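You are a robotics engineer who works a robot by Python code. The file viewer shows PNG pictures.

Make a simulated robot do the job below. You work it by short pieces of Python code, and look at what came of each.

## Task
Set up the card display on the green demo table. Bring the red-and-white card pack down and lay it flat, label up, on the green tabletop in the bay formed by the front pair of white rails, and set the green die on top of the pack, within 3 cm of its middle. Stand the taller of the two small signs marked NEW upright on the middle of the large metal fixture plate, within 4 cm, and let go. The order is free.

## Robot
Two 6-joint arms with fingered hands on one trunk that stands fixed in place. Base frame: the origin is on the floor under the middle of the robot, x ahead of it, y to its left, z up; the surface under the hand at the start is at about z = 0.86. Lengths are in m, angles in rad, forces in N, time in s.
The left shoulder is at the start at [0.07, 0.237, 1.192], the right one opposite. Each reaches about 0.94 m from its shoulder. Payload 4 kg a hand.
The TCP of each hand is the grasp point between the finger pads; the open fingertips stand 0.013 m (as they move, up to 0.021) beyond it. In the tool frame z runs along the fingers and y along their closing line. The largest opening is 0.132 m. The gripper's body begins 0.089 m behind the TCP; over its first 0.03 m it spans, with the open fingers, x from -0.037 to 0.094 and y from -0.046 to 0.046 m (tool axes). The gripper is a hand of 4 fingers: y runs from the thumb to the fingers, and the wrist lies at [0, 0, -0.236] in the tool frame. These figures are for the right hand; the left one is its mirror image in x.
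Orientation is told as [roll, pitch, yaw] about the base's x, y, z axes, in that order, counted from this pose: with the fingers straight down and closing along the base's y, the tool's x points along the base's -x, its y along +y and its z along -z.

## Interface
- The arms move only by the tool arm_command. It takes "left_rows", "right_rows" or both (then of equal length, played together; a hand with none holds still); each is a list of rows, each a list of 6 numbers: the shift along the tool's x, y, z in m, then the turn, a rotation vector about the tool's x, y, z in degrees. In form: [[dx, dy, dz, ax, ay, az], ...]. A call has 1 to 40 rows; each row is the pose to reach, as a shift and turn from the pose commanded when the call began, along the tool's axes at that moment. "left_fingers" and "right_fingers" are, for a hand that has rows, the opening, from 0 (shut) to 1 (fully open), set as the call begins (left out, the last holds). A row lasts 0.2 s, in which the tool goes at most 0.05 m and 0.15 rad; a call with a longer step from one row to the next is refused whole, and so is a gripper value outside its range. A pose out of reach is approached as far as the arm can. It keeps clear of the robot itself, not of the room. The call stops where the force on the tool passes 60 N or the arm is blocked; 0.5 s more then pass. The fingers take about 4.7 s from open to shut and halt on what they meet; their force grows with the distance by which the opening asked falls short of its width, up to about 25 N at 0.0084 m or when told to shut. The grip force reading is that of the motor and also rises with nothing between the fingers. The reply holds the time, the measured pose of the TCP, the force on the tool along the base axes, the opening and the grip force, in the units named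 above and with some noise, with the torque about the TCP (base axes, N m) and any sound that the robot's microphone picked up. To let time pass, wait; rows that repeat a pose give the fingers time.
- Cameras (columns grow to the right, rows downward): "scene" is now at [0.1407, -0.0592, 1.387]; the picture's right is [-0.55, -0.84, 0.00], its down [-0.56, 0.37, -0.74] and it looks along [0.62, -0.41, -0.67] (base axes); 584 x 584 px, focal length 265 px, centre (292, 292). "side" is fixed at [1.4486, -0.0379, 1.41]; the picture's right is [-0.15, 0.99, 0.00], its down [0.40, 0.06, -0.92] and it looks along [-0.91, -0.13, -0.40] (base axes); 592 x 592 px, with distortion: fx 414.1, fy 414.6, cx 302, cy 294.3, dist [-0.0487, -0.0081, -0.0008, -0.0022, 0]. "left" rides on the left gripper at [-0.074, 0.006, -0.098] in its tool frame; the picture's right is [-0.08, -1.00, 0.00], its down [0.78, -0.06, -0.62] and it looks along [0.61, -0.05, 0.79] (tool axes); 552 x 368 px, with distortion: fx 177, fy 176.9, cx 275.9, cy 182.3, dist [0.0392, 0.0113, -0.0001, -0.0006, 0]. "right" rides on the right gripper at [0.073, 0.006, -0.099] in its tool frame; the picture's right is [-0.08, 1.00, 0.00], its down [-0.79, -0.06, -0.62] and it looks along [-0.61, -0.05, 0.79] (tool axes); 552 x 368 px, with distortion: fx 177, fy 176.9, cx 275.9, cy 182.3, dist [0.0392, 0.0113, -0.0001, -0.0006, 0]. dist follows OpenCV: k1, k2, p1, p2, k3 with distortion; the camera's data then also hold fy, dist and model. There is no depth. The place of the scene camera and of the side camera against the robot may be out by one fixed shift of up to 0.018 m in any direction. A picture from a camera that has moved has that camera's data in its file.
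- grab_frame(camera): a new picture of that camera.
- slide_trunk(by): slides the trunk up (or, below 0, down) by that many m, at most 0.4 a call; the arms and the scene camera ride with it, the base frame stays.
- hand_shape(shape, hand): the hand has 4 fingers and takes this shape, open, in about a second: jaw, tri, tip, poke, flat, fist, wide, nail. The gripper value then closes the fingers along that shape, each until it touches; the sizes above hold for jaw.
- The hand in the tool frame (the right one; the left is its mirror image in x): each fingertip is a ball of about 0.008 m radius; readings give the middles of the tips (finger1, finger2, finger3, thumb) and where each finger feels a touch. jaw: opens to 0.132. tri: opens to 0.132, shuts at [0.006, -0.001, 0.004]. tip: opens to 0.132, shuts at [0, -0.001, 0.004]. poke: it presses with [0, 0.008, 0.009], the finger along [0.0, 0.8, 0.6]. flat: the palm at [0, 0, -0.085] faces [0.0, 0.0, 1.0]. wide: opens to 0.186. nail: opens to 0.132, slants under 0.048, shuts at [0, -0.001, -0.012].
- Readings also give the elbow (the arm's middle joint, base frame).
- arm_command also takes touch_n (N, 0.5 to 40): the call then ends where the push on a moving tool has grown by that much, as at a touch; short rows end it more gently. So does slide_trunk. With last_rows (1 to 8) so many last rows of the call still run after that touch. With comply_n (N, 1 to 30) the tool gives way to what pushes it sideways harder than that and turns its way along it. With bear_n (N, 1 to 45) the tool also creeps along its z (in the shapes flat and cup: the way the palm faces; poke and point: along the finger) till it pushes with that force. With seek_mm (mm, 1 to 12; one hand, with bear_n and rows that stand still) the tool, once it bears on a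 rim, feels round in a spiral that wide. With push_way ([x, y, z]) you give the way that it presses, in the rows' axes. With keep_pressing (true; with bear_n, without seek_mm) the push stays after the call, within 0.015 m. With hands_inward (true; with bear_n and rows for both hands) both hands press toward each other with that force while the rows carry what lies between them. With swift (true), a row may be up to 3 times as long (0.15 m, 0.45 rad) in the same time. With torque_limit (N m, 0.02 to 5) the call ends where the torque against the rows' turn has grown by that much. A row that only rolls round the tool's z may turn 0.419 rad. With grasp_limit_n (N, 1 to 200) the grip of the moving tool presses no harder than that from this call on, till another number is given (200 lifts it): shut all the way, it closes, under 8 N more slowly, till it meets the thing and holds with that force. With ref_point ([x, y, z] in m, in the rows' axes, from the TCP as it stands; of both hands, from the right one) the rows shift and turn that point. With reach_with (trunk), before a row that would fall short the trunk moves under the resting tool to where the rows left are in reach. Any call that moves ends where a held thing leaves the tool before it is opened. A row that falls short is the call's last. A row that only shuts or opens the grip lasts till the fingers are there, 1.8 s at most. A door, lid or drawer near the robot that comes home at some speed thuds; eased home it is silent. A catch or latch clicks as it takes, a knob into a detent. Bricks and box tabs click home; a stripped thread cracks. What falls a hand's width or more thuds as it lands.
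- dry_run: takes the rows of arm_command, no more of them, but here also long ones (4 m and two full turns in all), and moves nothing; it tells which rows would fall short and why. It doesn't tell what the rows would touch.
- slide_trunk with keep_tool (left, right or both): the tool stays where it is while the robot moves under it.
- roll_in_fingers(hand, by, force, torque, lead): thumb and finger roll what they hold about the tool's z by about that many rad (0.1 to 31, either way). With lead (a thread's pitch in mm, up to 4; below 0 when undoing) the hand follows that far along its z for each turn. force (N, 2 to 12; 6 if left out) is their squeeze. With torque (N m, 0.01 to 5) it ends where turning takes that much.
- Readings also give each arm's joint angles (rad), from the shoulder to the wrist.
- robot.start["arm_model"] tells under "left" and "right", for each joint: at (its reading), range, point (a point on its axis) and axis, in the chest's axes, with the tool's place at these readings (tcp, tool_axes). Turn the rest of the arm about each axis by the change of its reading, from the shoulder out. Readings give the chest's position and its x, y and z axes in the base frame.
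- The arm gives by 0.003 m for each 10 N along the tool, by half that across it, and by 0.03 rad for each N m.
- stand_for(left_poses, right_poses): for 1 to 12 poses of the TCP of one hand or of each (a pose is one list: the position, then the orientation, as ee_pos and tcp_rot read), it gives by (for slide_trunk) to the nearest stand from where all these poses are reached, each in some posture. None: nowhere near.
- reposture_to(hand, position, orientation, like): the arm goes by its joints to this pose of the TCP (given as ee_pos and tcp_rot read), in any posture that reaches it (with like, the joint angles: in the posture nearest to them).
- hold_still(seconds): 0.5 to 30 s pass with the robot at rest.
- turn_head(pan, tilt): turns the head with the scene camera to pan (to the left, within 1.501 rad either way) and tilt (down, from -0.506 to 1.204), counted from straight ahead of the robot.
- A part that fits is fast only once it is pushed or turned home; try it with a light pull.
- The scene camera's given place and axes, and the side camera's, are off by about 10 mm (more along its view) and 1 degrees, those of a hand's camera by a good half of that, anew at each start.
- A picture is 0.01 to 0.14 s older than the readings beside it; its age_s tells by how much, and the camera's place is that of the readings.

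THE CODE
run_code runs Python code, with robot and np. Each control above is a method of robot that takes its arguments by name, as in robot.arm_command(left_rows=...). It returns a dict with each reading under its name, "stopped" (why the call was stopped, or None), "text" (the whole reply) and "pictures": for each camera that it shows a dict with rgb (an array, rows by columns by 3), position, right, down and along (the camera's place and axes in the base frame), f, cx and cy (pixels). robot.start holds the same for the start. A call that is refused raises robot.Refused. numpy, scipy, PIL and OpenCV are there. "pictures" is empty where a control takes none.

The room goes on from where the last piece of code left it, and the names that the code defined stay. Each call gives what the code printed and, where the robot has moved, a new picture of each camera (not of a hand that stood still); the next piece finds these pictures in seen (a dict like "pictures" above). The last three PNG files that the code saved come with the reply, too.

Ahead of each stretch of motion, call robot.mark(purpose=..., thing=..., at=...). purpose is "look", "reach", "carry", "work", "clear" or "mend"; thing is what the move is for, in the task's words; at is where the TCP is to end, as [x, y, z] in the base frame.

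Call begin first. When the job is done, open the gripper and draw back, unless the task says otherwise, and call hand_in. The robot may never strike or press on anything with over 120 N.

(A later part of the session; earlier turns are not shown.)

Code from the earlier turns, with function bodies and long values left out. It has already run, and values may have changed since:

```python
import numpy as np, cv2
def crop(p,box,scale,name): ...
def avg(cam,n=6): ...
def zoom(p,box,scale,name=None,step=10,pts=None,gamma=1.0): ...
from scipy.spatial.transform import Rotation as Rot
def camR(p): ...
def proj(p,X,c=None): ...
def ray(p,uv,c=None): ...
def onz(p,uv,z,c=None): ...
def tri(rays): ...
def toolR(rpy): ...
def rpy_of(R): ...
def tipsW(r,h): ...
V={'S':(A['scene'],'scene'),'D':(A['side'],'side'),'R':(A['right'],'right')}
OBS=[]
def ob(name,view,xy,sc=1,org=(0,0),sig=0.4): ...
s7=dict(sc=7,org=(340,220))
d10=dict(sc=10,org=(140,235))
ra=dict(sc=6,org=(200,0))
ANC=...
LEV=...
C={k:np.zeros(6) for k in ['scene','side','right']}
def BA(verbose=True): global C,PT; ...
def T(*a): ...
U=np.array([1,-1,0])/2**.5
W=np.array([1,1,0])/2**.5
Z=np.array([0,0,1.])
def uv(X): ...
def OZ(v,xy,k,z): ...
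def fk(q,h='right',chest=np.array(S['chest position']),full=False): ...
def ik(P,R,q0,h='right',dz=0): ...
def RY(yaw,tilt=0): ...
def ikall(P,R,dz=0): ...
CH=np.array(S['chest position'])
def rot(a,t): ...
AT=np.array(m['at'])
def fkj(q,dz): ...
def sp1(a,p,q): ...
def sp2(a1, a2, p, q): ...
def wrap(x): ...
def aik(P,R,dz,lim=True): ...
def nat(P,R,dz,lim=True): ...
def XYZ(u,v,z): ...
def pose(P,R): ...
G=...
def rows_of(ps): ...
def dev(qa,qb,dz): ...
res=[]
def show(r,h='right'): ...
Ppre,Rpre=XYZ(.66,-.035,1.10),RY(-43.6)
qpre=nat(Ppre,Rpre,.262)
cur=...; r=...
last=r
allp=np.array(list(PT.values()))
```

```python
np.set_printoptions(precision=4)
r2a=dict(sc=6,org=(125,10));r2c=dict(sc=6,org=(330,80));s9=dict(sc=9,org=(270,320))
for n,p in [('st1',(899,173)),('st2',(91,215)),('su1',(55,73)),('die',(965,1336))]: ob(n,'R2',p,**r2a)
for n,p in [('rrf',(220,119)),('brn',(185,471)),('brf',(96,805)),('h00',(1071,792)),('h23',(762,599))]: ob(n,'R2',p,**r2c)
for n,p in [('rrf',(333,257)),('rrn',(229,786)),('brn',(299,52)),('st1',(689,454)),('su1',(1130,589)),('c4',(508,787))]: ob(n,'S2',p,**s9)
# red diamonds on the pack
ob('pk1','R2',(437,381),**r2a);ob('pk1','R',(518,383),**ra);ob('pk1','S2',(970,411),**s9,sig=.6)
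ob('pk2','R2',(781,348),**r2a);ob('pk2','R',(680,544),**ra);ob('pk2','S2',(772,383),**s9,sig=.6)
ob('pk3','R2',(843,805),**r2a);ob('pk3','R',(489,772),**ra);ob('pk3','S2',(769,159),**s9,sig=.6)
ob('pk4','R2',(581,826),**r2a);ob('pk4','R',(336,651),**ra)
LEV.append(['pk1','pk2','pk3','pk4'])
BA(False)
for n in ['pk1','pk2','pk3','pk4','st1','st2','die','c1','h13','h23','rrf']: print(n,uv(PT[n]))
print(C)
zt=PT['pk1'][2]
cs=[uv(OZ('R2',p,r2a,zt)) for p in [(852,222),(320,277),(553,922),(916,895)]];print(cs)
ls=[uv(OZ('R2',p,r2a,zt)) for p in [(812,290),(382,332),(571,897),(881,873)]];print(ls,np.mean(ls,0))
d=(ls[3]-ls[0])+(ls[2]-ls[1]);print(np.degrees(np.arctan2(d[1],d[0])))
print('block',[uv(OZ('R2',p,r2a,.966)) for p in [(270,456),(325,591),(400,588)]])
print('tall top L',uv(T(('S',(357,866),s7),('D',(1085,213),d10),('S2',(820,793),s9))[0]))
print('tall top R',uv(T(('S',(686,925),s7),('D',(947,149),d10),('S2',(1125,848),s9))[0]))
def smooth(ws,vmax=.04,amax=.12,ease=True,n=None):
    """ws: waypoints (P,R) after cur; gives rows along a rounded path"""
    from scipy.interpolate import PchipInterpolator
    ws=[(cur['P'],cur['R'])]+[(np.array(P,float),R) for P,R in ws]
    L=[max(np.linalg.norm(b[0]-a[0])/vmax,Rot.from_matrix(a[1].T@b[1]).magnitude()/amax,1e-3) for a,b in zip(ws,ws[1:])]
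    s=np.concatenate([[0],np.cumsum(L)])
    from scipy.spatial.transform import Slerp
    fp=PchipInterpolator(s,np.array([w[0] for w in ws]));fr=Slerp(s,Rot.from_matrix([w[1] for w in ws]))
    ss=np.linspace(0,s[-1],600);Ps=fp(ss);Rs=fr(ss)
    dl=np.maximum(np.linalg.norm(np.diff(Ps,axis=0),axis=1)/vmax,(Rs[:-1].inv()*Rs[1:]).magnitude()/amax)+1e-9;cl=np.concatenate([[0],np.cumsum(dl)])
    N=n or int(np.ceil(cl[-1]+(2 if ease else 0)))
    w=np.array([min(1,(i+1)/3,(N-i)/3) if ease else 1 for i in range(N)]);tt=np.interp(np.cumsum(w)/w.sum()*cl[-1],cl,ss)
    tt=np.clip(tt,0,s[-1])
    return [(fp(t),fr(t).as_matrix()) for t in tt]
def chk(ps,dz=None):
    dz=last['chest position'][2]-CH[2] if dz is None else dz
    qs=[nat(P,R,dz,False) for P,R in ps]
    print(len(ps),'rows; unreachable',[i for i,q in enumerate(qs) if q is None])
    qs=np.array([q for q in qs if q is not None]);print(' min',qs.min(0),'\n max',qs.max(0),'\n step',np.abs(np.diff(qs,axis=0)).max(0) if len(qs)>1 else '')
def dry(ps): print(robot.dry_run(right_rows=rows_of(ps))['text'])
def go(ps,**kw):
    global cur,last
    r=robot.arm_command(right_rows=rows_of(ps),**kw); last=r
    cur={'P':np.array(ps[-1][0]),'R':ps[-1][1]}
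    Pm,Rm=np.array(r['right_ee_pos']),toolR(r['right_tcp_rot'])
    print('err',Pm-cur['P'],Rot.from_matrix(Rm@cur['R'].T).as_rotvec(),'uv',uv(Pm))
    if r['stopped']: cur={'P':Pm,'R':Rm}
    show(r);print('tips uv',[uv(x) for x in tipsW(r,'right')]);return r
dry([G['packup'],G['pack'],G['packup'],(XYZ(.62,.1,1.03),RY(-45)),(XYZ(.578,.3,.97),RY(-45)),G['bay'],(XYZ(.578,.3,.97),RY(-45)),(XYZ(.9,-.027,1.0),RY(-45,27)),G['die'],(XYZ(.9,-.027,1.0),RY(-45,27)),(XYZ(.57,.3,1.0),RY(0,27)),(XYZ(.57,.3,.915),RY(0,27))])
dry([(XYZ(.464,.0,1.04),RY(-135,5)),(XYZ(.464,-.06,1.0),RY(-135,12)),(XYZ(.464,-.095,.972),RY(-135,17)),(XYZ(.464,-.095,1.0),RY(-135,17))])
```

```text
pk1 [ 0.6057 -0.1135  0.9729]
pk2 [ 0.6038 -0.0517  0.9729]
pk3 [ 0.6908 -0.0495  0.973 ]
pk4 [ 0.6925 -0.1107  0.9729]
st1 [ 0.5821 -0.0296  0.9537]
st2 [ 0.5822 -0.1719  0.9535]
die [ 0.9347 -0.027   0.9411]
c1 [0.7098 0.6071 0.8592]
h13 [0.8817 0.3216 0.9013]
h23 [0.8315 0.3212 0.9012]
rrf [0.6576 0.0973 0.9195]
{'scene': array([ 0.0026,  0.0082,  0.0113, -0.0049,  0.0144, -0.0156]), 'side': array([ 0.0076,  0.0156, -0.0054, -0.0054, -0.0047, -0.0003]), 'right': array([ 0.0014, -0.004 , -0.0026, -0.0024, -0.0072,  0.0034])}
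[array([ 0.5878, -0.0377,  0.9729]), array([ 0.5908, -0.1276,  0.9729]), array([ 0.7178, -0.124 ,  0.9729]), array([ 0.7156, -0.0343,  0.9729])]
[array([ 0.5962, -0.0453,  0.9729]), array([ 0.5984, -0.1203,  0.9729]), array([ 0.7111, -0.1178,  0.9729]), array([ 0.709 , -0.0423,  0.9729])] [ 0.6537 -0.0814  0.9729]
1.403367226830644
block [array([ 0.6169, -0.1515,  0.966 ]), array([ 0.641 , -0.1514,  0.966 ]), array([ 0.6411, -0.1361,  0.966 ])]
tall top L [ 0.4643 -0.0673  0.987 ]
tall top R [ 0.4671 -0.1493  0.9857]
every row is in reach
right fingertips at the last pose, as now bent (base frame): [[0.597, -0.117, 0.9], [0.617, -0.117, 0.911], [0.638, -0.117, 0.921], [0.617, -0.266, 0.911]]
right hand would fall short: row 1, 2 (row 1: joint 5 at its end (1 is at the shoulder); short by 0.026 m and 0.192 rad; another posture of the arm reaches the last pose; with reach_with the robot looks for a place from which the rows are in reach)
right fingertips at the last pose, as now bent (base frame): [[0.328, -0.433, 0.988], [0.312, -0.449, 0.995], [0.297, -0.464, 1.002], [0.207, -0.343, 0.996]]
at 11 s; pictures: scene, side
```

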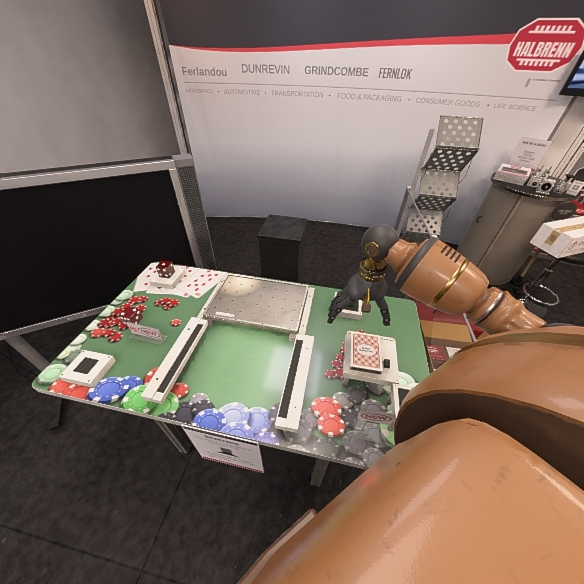

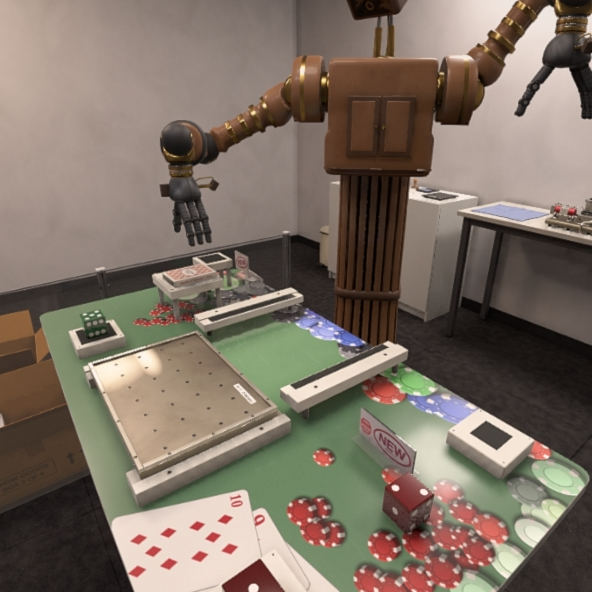

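```python
Rp=RY(-43.6)
ps=smooth([(XYZ(.660,-.0802,1.015),Rp),(XYZ(.660,-.0802,.976),Rp)],vmax=.025)
chk(ps);dry(ps)
r=go(ps,right_fingers=0.85)
```

```text
8 rows; unreachable []
 min [-0.1957  1.0007  0.      1.7147  0.9859 -1.707  -0.6883] 
 max [ 0.0068  1.2096  0.      1.8713  1.1869 -1.4691 -0.5376] 
 step [0.0804 0.0821 0.     0.0384 0.0731 0.0951 0.0423]
every row is in reach
right fingertips at the last pose, as now bent (base frame): [[0.444, -0.454, 0.971], [0.461, -0.47, 0.971], [0.478, -0.486, 0.971], [0.358, -0.578, 0.972]]
err [ 0.0002  0.0006 -0.0011] [ 0.0035  0.0008 -0.003 ] uv [ 0.6597 -0.0796  0.9749]
stopped: None | t 13.1
   right_ee_pos [0.4102, -0.5228, 0.9749]
   right_tcp_rot [0.002, 0.003, -0.764]
   right_contact_force [-0.1, 0.9, -0.2]
   right_wrist_torque [0.03, 0.03, 0.01]
   right_gripper_width 0.1127
   right_grasp_force 0.0
   right_shape jaw
   right_fingertips [[0.0228, 0.064, 0.006], [-0.0004, 0.0641, 0.0063], [-0.0224, 0.0636, 0.0054], [0.0003, -0.065, 0.004]]
   right_joint angles [-0.159, 0.998, 0.0, 1.71, 0.99, -1.489, -0.689]
   right_elbow [0.0697, -0.5385, 1.2584]
   right joints allow a turn about the tool's z of [3.665, -2.269]
   trunk travel left (down, up) [-0.936, 0.004]
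   chest position [-0.0002, 0.0003, 1.4533]
tips uv [array([ 0.6355, -0.0161,  0.9691]), array([ 0.6587, -0.0155,  0.9687]), array([ 0.6807, -0.0155,  0.9696]), array([ 0.6608, -0.1446,  0.9708])]
at 13 s; pictures: scene, right, side
```

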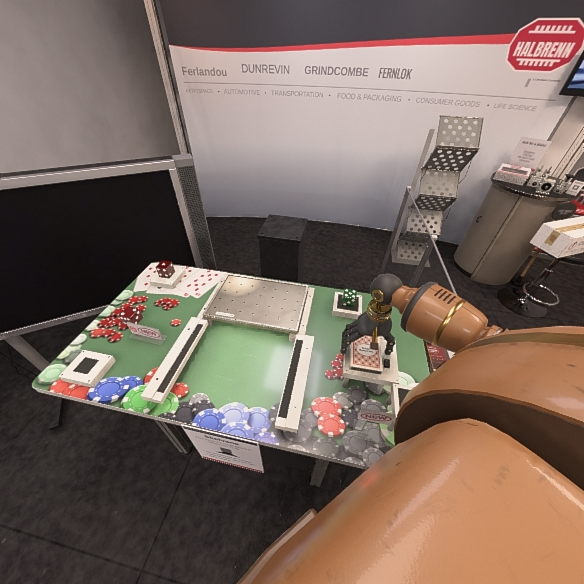

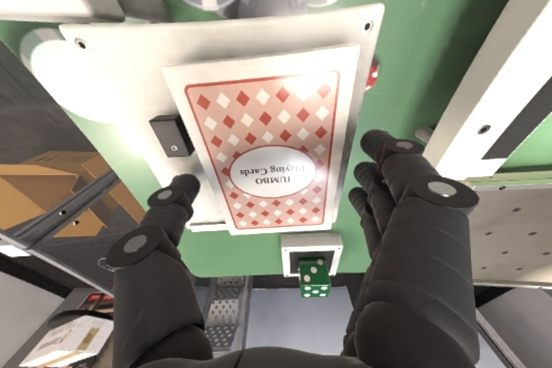

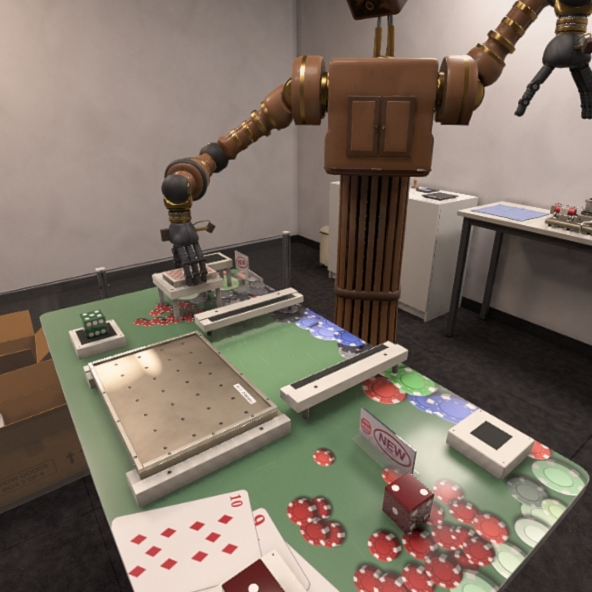

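```python
V['R3']=(avg('right'),'right')
allp=np.array(list(PT.values()))
zoom(V['R3'][0],(60,0,500,310),3.5,'a.png',pts=proj(V['R3'][0],allp,C['right']),gamma=1.3,step=20)
for n in ['st1','st2','pk1','pk2','pk3','pk4','die','rrf']: print(n,proj(V['R3'][0],PT[n],C['right']))
```

```text
st1 [[365.6896  31.2557]]
st2 [[88.0012 48.8256]]
pk1 [[206.3231 104.6064]]
pk2 [[323.6597  92.6925]]
pk3 [[315.2747 209.4644]]
pk4 [[241.6474 214.068 ]]
die [[315.4348 291.0294]]
rrf [[482.43   130.6095]]
at 13 s; pictures: a.png
```

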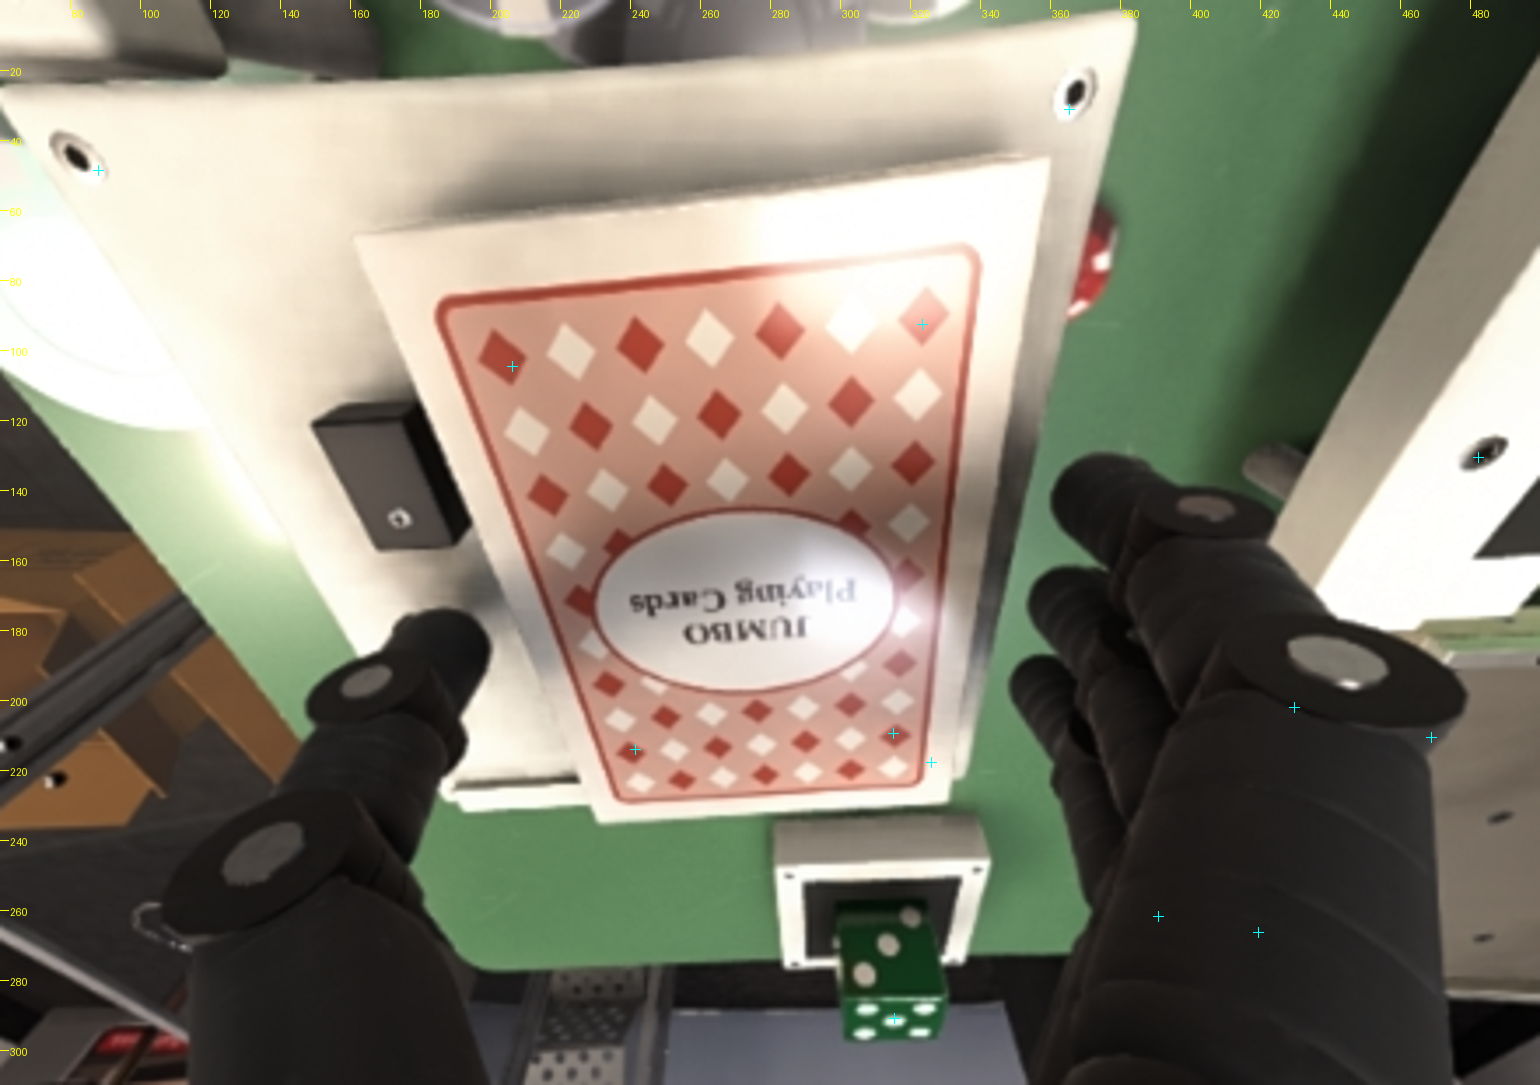

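```python
r3=dict(sc=3.5,org=(60,0))
for n,p in [('st1',(1075,93)),('st2',(77,157)),('pk1',(502,357)),('pk2',(924,316)),('pk3',(894,736)),('pk4',(631,752)),('die',(894,1021)),('rrf',(1484,453))]: ob(n,'R3',p,**r3,sig=.6)
BA(False)
for n in ['pk1','pk2','pk3','pk4','st1','st2','die','c1','h13','h23','rrf']: print(n,uv(PT[n]),[ (o[1],round(float(np.linalg.norm(proj(V[o[1]][0],PT[n],C[V[o[1]][1]])[0]-o[2])),1)) for o in OBS if o[0]==n])
print(C)
for v,X,uv_,s_ in ANC: print(v,proj(V[v][0],X,C[V[v][1]])[0]-uv_)
zt=PT['pk1'][2]
cs=[uv(OZ('R3',p,r3,zt)) for p in [(1049,157),(355,236),(598,823),(949,802)]];print(cs,np.mean(cs,0))
print(proj(V['R3'][0],tipsW(last,'right'),C['right'])*3.5-[210,0])
```

```text
pk1 [ 0.6055 -0.1131  0.9744] [('R2', 0.8), ('R', 0.2), ('S2', 0.4), ('R3', 0.9)]
pk2 [ 0.6042 -0.0512  0.9743] [('R2', 0.4), ('R', 0.1), ('S2', 0.7), ('R3', 0.2)]
pk3 [ 0.6909 -0.0498  0.9746] [('R2', 0.2), ('R', 0.3), ('S2', 0.4), ('R3', 0.5)]
pk4 [ 0.6921 -0.1109  0.9745] [('R2', 0.6), ('R', 0.2), ('R3', 0.7)]
st1 [ 0.5824 -0.029   0.9555] [('S', 0.1), ('R', 0.2), ('R2', 0.7), ('S2', 0.3), ('R3', 0.5)]
st2 [ 0.5815 -0.171   0.9556] [('S', 0.4), ('R', 0.4), ('R2', 1.3), ('R3', 0.9)]
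die [ 0.9337 -0.0294  0.9415] [('S', 0.1), ('D', 0.1), ('R', 0.2), ('R2', 0.2), ('R3', 0.2)]
c1 [0.7154 0.6041 0.8596] [('S', 0.2), ('D', 0.1)]
h13 [0.884  0.3179 0.9013] [('S', 0.2), ('D', 0.1), ('R', 0.0)]
h23 [0.834  0.3183 0.9013] [('S', 0.1), ('D', 0.1), ('R', 0.2), ('R2', 0.2)]
rrf [0.6587 0.0966 0.9208] [('S', 0.4), ('D', 0.2), ('R', 0.2), ('R2', 0.5), ('S2', 0.4), ('R3', 0.1)]
{'scene': array([-0.0002,  0.0052,  0.0151, -0.0068,  0.0204, -0.0106]), 'side': array([-0.0041,  0.0197, -0.004 , -0.0015,  0.0042,  0.0023]), 'right': array([ 0.0025, -0.0022, -0.0017,  0.0023, -0.0129,  0.0097])}
S [-0.1735  0.7031]
S [0.3169 0.0607]
S [ 0.1783 -0.1163]
S [ 0.2829 -0.8327]
D [0.05  0.365]
D [-0.1075  0.0745]
D [-0.0419 -0.5569]
D [-0.1335 -0.2182]
R [ 1.7264 -4.1723]
R [ 3.2276 -3.4584]
R [ 2.0247 -1.928 ]
R [-0.2745 -0.7839]
[array([ 0.588 , -0.0378,  0.9744]), array([ 0.5899, -0.1275,  0.9744]), array([ 0.7192, -0.1254,  0.9744]), array([ 0.717 , -0.0344,  0.9744])] [ 0.6535 -0.0813  0.9744]
[[1100.6379  488.0251]
 [1071.1201  594.82  ]
 [1048.6899  678.9002]
 [ 447.9159  645.059 ]]
at 13 s; pictures: none, as the robot has not moved
```

```python
Pg=XYZ(.660,-.0806,.9728)
r=go([(Pg,Rp)]*6,right_fingers=0.0,grasp_limit_n=14)
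```

```text
err [0.0003 0.0006 0.0006] [ 0.0035  0.0008 -0.003 ] uv [ 0.6598 -0.08    0.9734]
stopped: None | t 14.8
   right_ee_pos [0.41, -0.5231, 0.9734]
   right_tcp_rot [0.002, 0.003, -0.764]
   right_contact_force [0.5, 0.5, 0.0]
   right_mean force [-0.04, 0.28, 0.04]
   right_wrist_torque [-0.02, 0.03, -0.02]
   right_gripper_width 0.0869
   right_grasp_force 9.5
   right_shape jaw
   right_fingertips [[0.0227, 0.0499, 0.0039], [0.0, 0.0496, 0.0052], [-0.0225, 0.0497, 0.0054], [0.0003, -0.0557, 0.0039]]
   right_touch [[0.023, 0.0425, 0.0048], [0.0, 0.0429, 0.0056], [-0.0231, 0.0434, 0.0047], [-0.0006, -0.0472, 0.0019]]
   right_joint angles [-0.155, 0.99, 0.0, 1.705, 0.981, -1.489, -0.695]
   right_elbow [0.0698, -0.5366, 1.2552]
   right joints allow a turn about the tool's z of [3.665, -2.269]
   trunk travel left (down, up) [-0.936, 0.004]
   chest position [-0.0, 0.0004, 1.4533]
tips uv [array([ 0.636 , -0.0306,  0.9697]), array([ 0.6587, -0.0304,  0.9683]), array([ 0.6812, -0.0298,  0.968 ]), array([ 0.6607, -0.1357,  0.9694])]
at 15 s; pictures: scene, right, side
```

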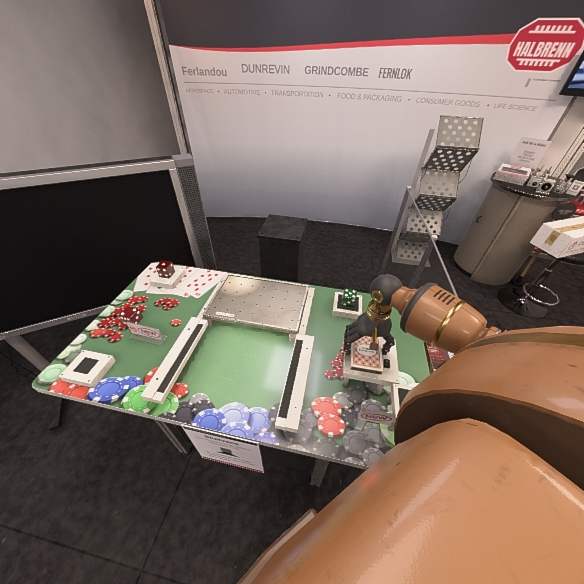

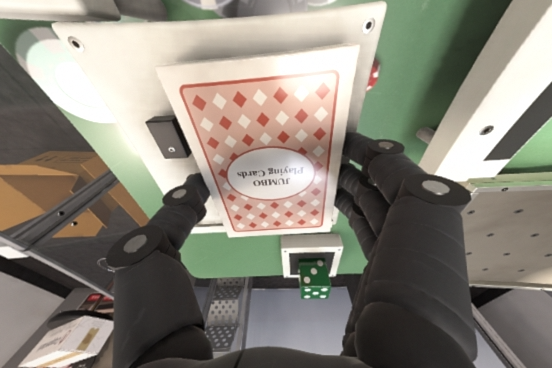

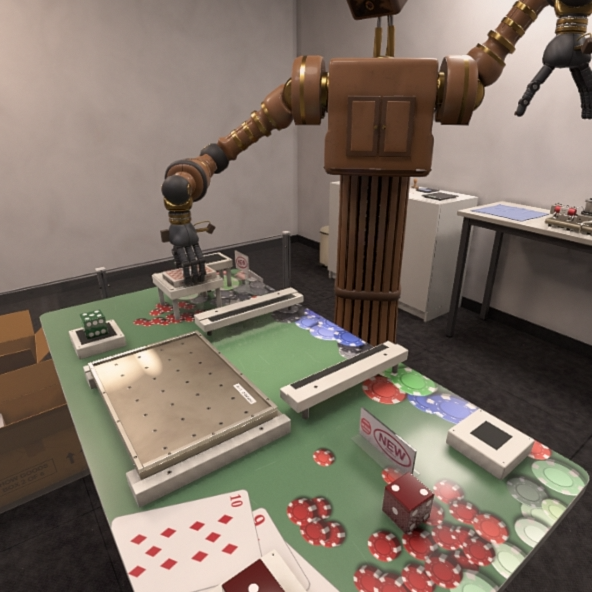

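```python
Rb=RY(-45);Pb=XYZ(.5765,.301,.8775)
robot.mark(purpose='carry',thing='red-and-white card pack',at=[float(x) for x in Pb])
ps=[(Pg+Z*.006,Rp)]+smooth([(Pg+Z*.028,Rp),(XYZ(.655,-.03,1.015),Rp),(XYZ(.61,.18,.99),Rb),(Pb+Z*.05,Rb),(Pb+Z*.008,Rb)],vmax=.035)
chk(ps);dry(ps)
r=go(ps)
```

```text
17 rows; unreachable []
 min [-0.1687 -0.0787  0.      1.004  -0.0682 -1.948  -0.793 ] 
 max [ 0.5372  1.0785  0.      1.7786  1.0578 -1.4862 -0.6347] 
 step [0.123  0.1445 0.     0.1217 0.1291 0.1494 0.0375]
every row is in reach
right fingertips at the last pose, as now bent (base frame): [[0.64, -0.143, 0.88], [0.656, -0.159, 0.88], [0.672, -0.176, 0.88], [0.582, -0.234, 0.881]]
err [ 0.0005  0.0008 -0.0002] [ 0.0021 -0.0021  0.0034] uv [0.5763 0.3019 0.8853]
stopped: None | t 19.1
   right_ee_pos [0.621, -0.194, 0.8853]
   right_tcp_rot [0.003, 0.0, -0.782]
   right_contact_force [-0.4, 0.0, -1.6]
   right_wrist_torque [0.04, 0.02, 0.02]
   right_gripper_width 0.0833
   right_grasp_force 13.9
   right_shape jaw
   right_fingertips [[0.0235, 0.0488, 0.0051], [-0.0002, 0.0495, 0.0051], [-0.0225, 0.0483, 0.0049], [0.0001, -0.0528, 0.0043]]
   right_touch [[0.023, 0.043, 0.005], [0.0003, 0.0429, 0.0043], [-0.0227, 0.0425, 0.0053], [0.0, -0.0462, 0.0019]]
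   right_joint angles [0.536, -0.075, 0.0, 1.009, -0.061, -1.543, -0.75]
   right_elbow [0.2759, -0.2093, 1.1614]
   right joints allow a turn about the tool's z of [3.665, -2.269]
   trunk travel left (down, up) [-0.936, 0.004]
   chest position [0.0001, 0.0001, 1.4533]
tips uv [array([0.5526, 0.3507, 0.8803]), array([0.5763, 0.3515, 0.8803]), array([0.5986, 0.3503, 0.8805]), array([0.5764, 0.2491, 0.8808])]
at 19 s; pictures: scene, right, side
```

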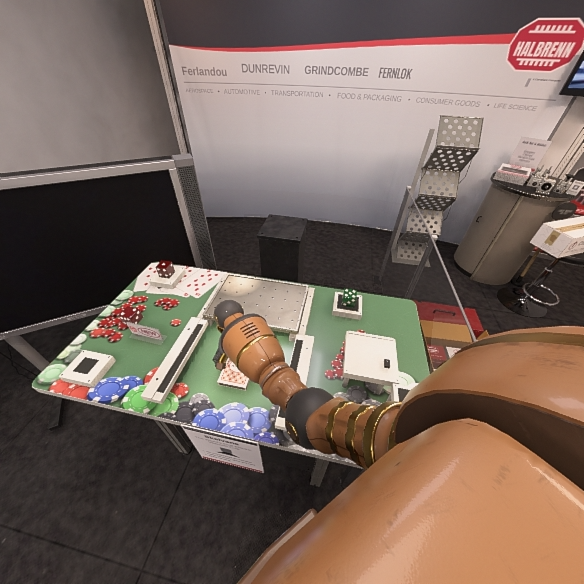

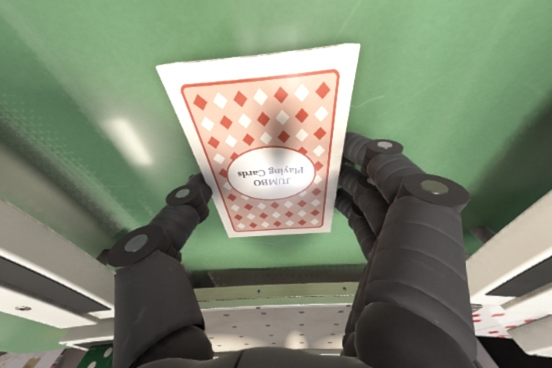

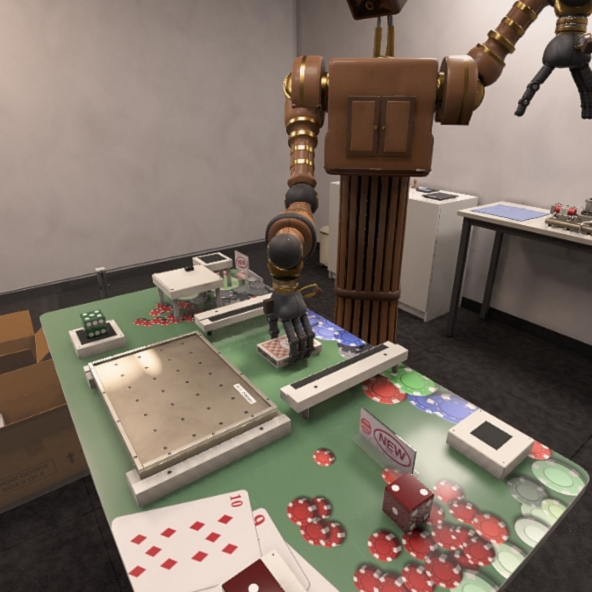

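```python
ps=[(Pb+Z*z,Rb) for z in (.005,.003,.0015,0,-.0015,-.003,-.0045)]
r=go(ps,touch_n=2.5)
```

```text
err [-0.0001  0.0007  0.0048] [ 0.0035 -0.0007  0.0034] uv [0.5759 0.3014 0.8778]
stopped: stopped in row 7 (right hand): the force on the tool changed by as much as was asked; the commanded pose now lies on the row's line, as far along as the tool got | t 20.9
   right_ee_pos [0.6204, -0.1941, 0.8778]
   right_tcp_rot [0.003, 0.002, -0.782]
   right_contact_force [1.0, -0.5, -1.7]
   right_wrist_torque [-0.03, 0.06, -0.03]
   right_gripper_width 0.0832
   right_grasp_force 14.0
   right_shape jaw
   right_fingertips [[0.0235, 0.0488, 0.0051], [-0.0002, 0.0495, 0.0051], [-0.0225, 0.0483, 0.0049], [0.0001, -0.0528, 0.0043]]
   right_touch [[0.0235, 0.0426, 0.0052], [0.0002, 0.0435, 0.0051], [-0.0232, 0.0435, 0.0046], [0.0, -0.0473, 0.0021]]
   right_joint angles [0.539, -0.072, 0.0, 0.981, -0.059, -1.52, -0.749]
   right_elbow [0.2793, -0.2096, 1.1649]
   right joints allow a turn about the tool's z of [3.665, -2.269]
   trunk travel left (down, up) [-0.936, 0.004]
   chest position [0.0003, 0.0002, 1.4533]
   stopped in row 7 (right hand) the force on the tool changed by as much as was asked; the commanded pose now lies on the row's line, as far along as the tool got
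tips uv [array([0.5523, 0.3502, 0.8729]), array([0.576 , 0.351 , 0.8728]), array([0.5983, 0.3498, 0.873 ]), array([0.576 , 0.2487, 0.8733])]
at 21 s; pictures: scene, right, side
```

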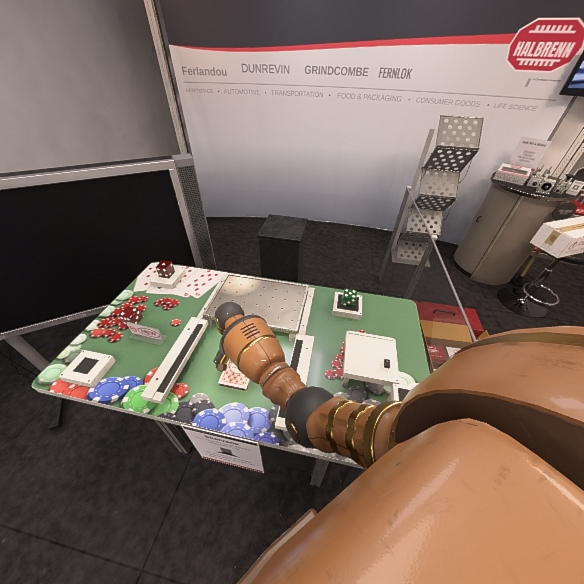

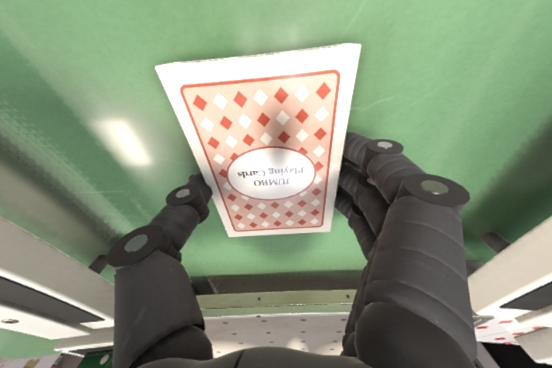

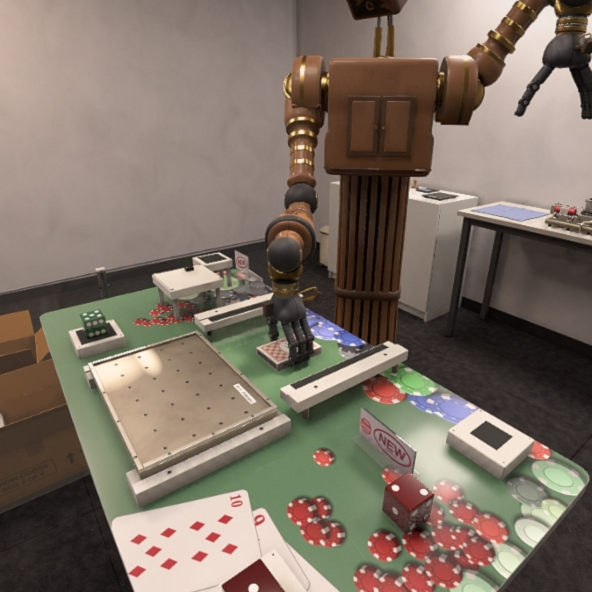

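```python
cur={'P':Pb+Z*.0003,'R':Rb}
robot.mark(purpose='clear',thing='red-and-white card pack',at=[float(x) for x in Pb+Z*.04])
r=go([(Pb-Z*.0005,Rb)]*3,right_fingers=0.82)
Rd=RY(-45,27);Dc=XYZ(.9335,-.028,.917);Pd=Dc-Rd[:,2]*.0045+W*.001
if r['right_gripper_width']>.1:
    robot.mark(purpose='reach',thing='green die',at=[float(x) for x in Pd])
    ps=smooth([(Pb+Z*.045,Rb),(XYZ(.66,.24,.985),RY(-45,6)),(XYZ(.84,.05,1.0),RY(-45,22)),(Pd+Z*.055-U*.015,Rd)],vmax=.04)
    chk(ps);dry(ps)
    r=go(ps)
```

```text
err [0.0001 0.0008 0.0004] [ 0.0021 -0.0021  0.0034] uv [0.576  0.3017 0.8774]
stopped: None | t 22.8
   right_ee_pos [0.6206, -0.194, 0.8774]
   right_tcp_rot [0.003, 0.0, -0.782]
   right_contact_force [0.2, -0.5, 0.5]
   right_mean force [-0.31, -0.55, -0.28]
   right_wrist_torque [0.0, 0.01, -0.01]
   right_gripper_width 0.1075
   right_grasp_force 0.1
   right_shape jaw
   right_fingertips [[0.0234, 0.0625, 0.0058], [0.001, 0.0609, 0.0047], [-0.0228, 0.0611, 0.0053], [0.0004, -0.0639, 0.0042]]
   right_joint angles [0.539, -0.072, 0.0, 0.977, -0.058, -1.515, -0.75]
   right_elbow [0.2826, -0.2116, 1.1624]
   right joints allow a turn about the tool's z of [3.665, -2.269]
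   trunk travel left (down, up) [-0.936, 0.004]
   chest position [-0.0001, 0.0005, 1.4533]
tips uv [array([0.5524, 0.3641, 0.8718]), array([0.5748, 0.3626, 0.8729]), array([0.5986, 0.3628, 0.8723]), array([0.5758, 0.2378, 0.873 ])]
16 rows; unreachable []
 min [ 0.4531 -0.0781  0.      0.9152 -0.0777 -1.7541 -1.1103] 
 max [ 0.5419  0.6425  0.      1.335   0.3415 -1.1186 -0.7463] 
 step [0.0251 0.0718 0.     0.1092 0.0438 0.1046 0.0506]
every row is in reach
right fingertips at the last pose, as now bent (base frame): [[0.66, -0.611, 0.96], [0.674, -0.626, 0.971], [0.688, -0.64, 0.981], [0.585, -0.714, 0.972]]
err [-0.0004  0.0007 -0.0005] [-0.0011  0.0014  0.0005] uv [ 0.9156 -0.0268  0.9755]
stopped: None | t 26.5
   right_ee_pos [0.6285, -0.6664, 0.9755]
   right_tcp_rot [-0.002, -0.471, -0.784]
   right_contact_force [1.5, 1.1, -0.7]
   right_wrist_torque [0.04, 0.03, 0.02]
   right_gripper_width 0.1083
   right_grasp_force 0.0
   right_shape jaw
   right_fingertips [[0.0234, 0.0625, 0.0058], [0.001, 0.0609, 0.0047], [-0.0233, 0.0613, 0.0058], [0.0004, -0.0639, 0.0042]]
   right_joint angles [0.527, 0.642, 0.0, 0.915, 0.339, -1.119, -1.112]
   right_elbow [0.2436, -0.4519, 1.2199]
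   right joints allow a turn about the tool's z of [4.014, -1.745]
   trunk travel left (down, up) [-0.936, 0.004]
   chest position [-0.0, 0.0003, 1.4533]
tips uv [array([0.8974, 0.0357, 0.9596]), array([0.9168, 0.0341, 0.9707]), array([0.939 , 0.0345, 0.9808]), array([ 0.9172, -0.0907,  0.9717])]
at 26 s; pictures: scene, right, side
```

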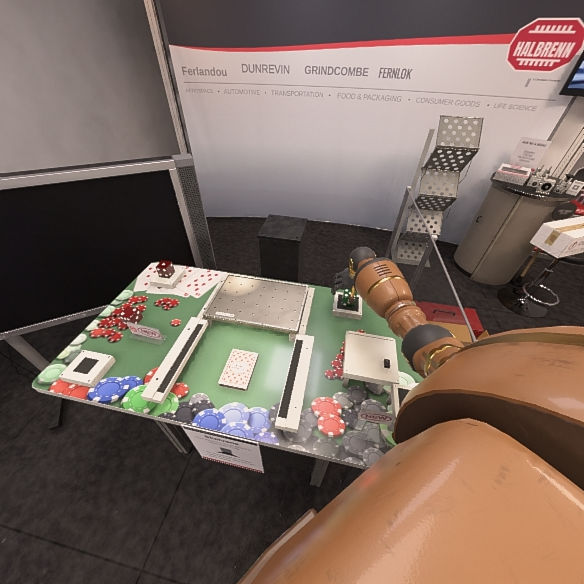

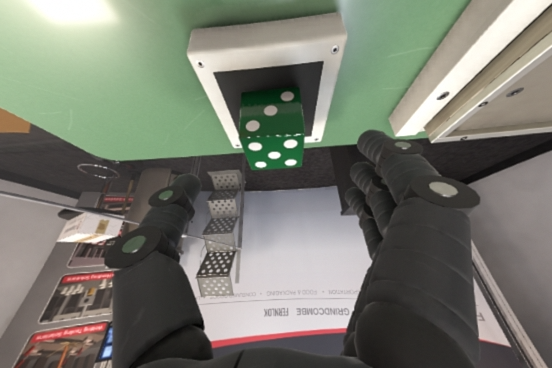

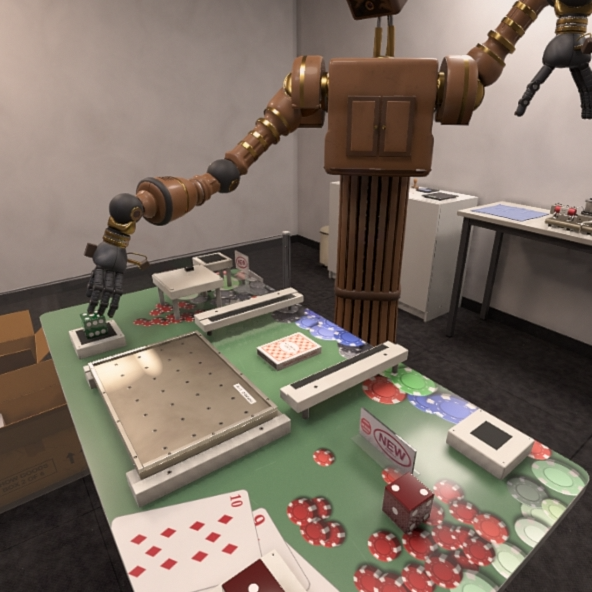

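```python
V['R4']=(avg('right'),'right');V['D4']=(avg('side'),'side');V['S4']=(avg('scene'),'scene')
cube=np.array([XYZ(.9335+a*.025,-.028+b*.025,z) for a in(-1,1) for b in(-1,1) for z in(.8913,.9413)]+[PT['die']])
zoom(V['R4'][0],(180,10,360,190),6,'a.png',pts=proj(V['R4'][0],cube,C['right']),gamma=.8)
pk=np.array([XYZ(.5697+a*.0645,.2995+b*.045,.8787) for a,b in[(-1,-1),(1,-1),(1,1),(-1,1),(0,0)]])
zoom(V['D4'][0],(240,315,340,385),10,'b.png',pts=proj(V['D4'][0],pk,C['side']))
zoom(V['D4'][0],(60,270,140,360),10,'c.png',pts=proj(V['D4'][0],np.vstack([cube,tipsW(last,'right')]),C['side']),gamma=.7)
```

```text
at 26 s; pictures: a.png, b.png, c.png
```

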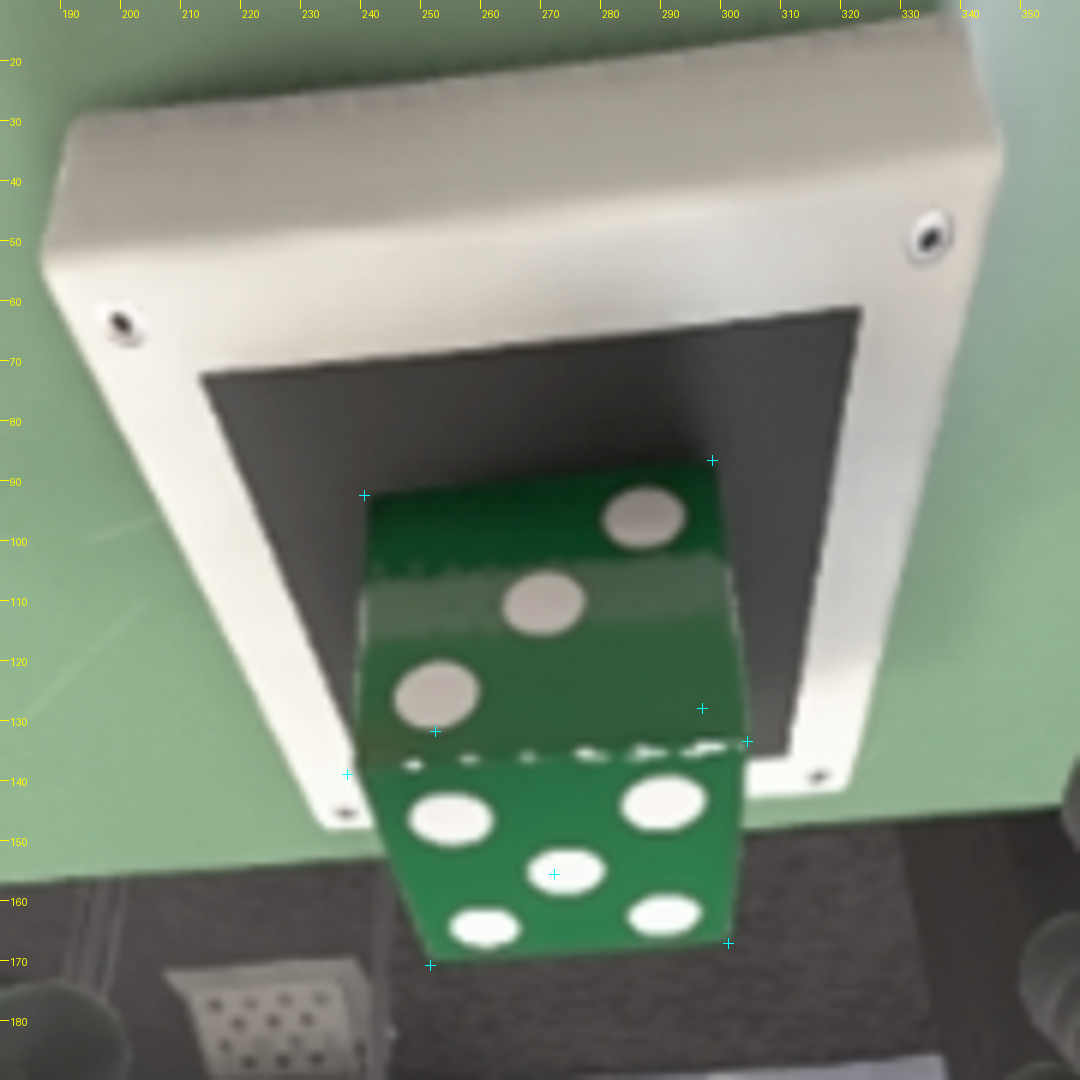

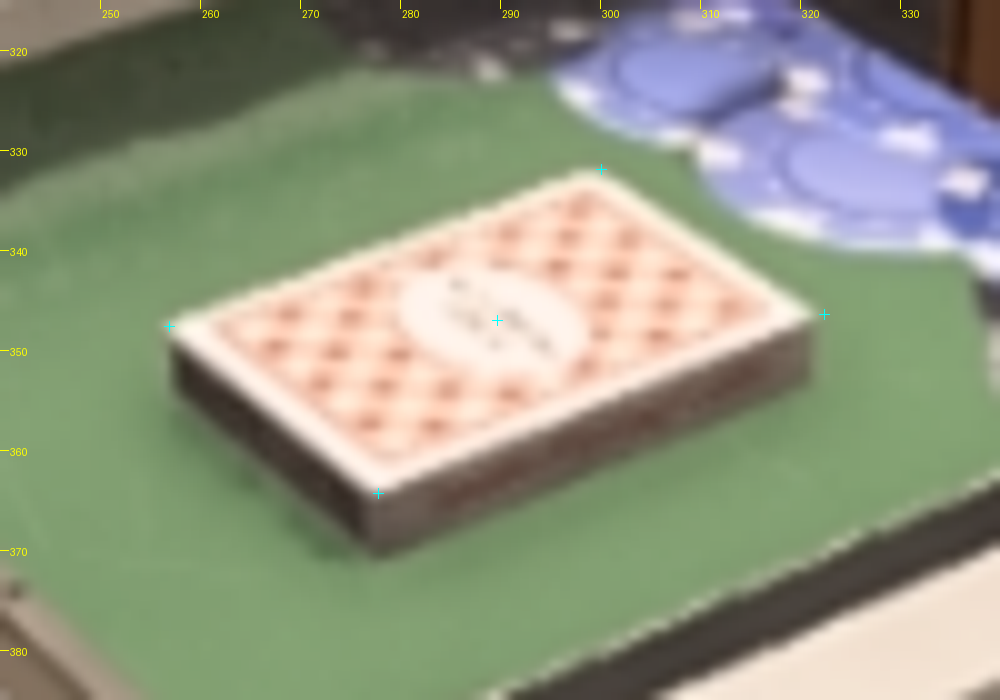

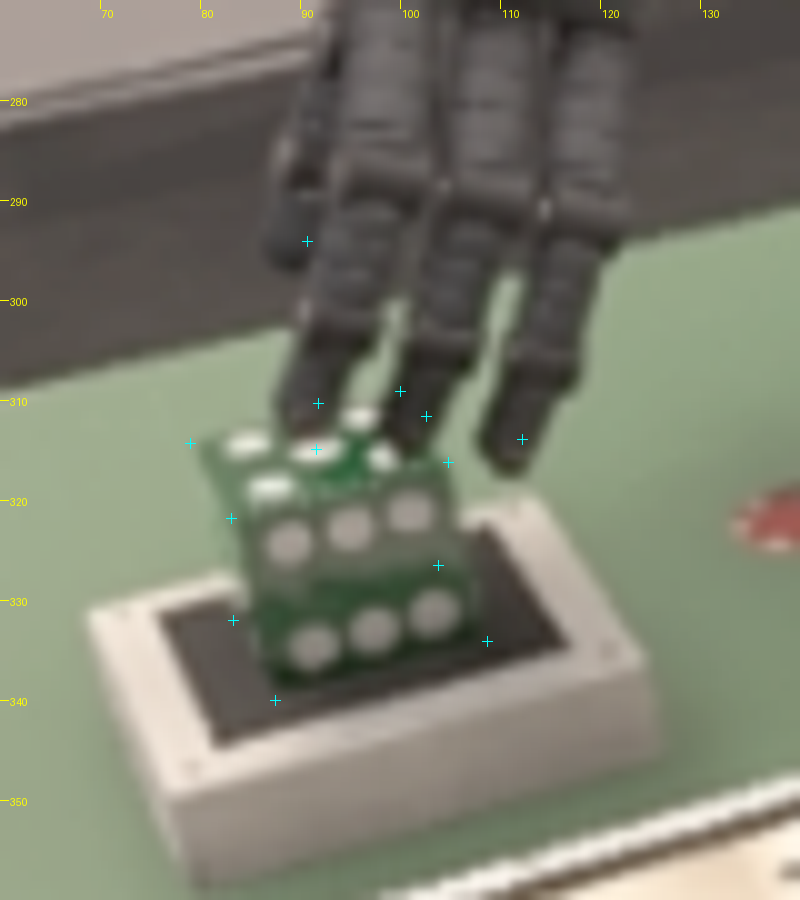

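```python
Dc=XYZ(.9323,-.0277,.9175);Pd=Dc-Rd[:,2]*.0045+W*.001
ps=smooth([(Pd,Rd)],vmax=.016)
chk(ps)
r=go(ps,right_fingers=0.52)
if not r['stopped']:
    r=go([(Pd,Rd)]*5,right_fingers=0.0,grasp_limit_n=12)
```

```text
6 rows; unreachable []
 min [ 0.5347  0.5757  0.      0.5327  0.2847 -1.103  -1.2137] 
 max [ 0.6852  0.6369  0.      0.8918  0.337  -0.882  -1.1169] 
 step [0.0417 0.0166 0.     0.0989 0.0141 0.0607 0.0266]
err [-0.      0.0009 -0.0001] [-0.0011  0.0014  0.0005] uv [ 0.9296 -0.0261  0.9214]
stopped: None | t 28.2
   right_ee_pos [0.6389, -0.6758, 0.9214]
   right_tcp_rot [-0.002, -0.471, -0.784]
   right_contact_force [1.0, -0.1, -1.1]
   right_wrist_torque [0.01, 0.03, -0.02]
   right_gripper_width 0.0669
   right_grasp_force 0.1
   right_shape jaw
   right_fingertips [[0.0227, 0.0407, 0.0046], [-0.0004, 0.0408, 0.0056], [-0.0231, 0.0405, 0.0048], [-0.0004, -0.0428, 0.0038]]
   right_joint angles [0.684, 0.574, 0.0, 0.536, 0.279, -0.885, -1.211]
   right_elbow [0.2847, -0.4314, 1.2392]
   right joints allow a turn about the tool's z of [4.189, -1.745]
   trunk travel left (down, up) [-0.936, 0.004]
   chest position [-0.0001, 0.0003, 1.4533]
tips uv [array([0.9115, 0.0146, 0.9069]), array([0.9325, 0.0147, 0.9165]), array([0.9524, 0.0144, 0.9275]), array([ 0.9317, -0.0689,  0.9183])]
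err [ 0.0001  0.0009 -0.    ] [-0.0011  0.0014  0.0005] uv [ 0.9297 -0.026   0.9215]
stopped: None | t 30.3
   right_ee_pos [0.639, -0.6758, 0.9215]
   right_tcp_rot [-0.002, -0.471, -0.784]
   right_contact_force [0.1, 0.7, -0.3]
   right_mean force [0.13, 0.28, -0.28]
   right_wrist_torque [-0.01, -0.03, 0.03]
   right_gripper_width 0.0447
   right_grasp_force 11.8
   right_shape jaw
   right_fingertips [[0.0233, 0.03, 0.006], [-0.0004, 0.0306, 0.0053], [-0.0233, 0.0297, 0.0053], [0.0, -0.0334, 0.0031]]
   right_touch [[0.0227, 0.0244, 0.0062], [0.0001, 0.0245, 0.0047], [-0.0238, 0.0244, 0.0052], [-0.0002, -0.0255, 0.003]]
   right_joint angles [0.684, 0.576, 0.0, 0.538, 0.281, -0.885, -1.211]
   right_elbow [0.2847, -0.4314, 1.2392]
   right joints allow a turn about the tool's z of [4.189, -1.745]
   trunk travel left (down, up) [-0.936, 0.004]
   chest position [-0.0001, 0.0003, 1.4533]
tips uv [array([0.9116, 0.0039, 0.9055]), array([0.9325, 0.0046, 0.9169]), array([0.9529, 0.0037, 0.9273]), array([ 0.9311, -0.0594,  0.9188])]
at 30 s; pictures: scene, right, side
```

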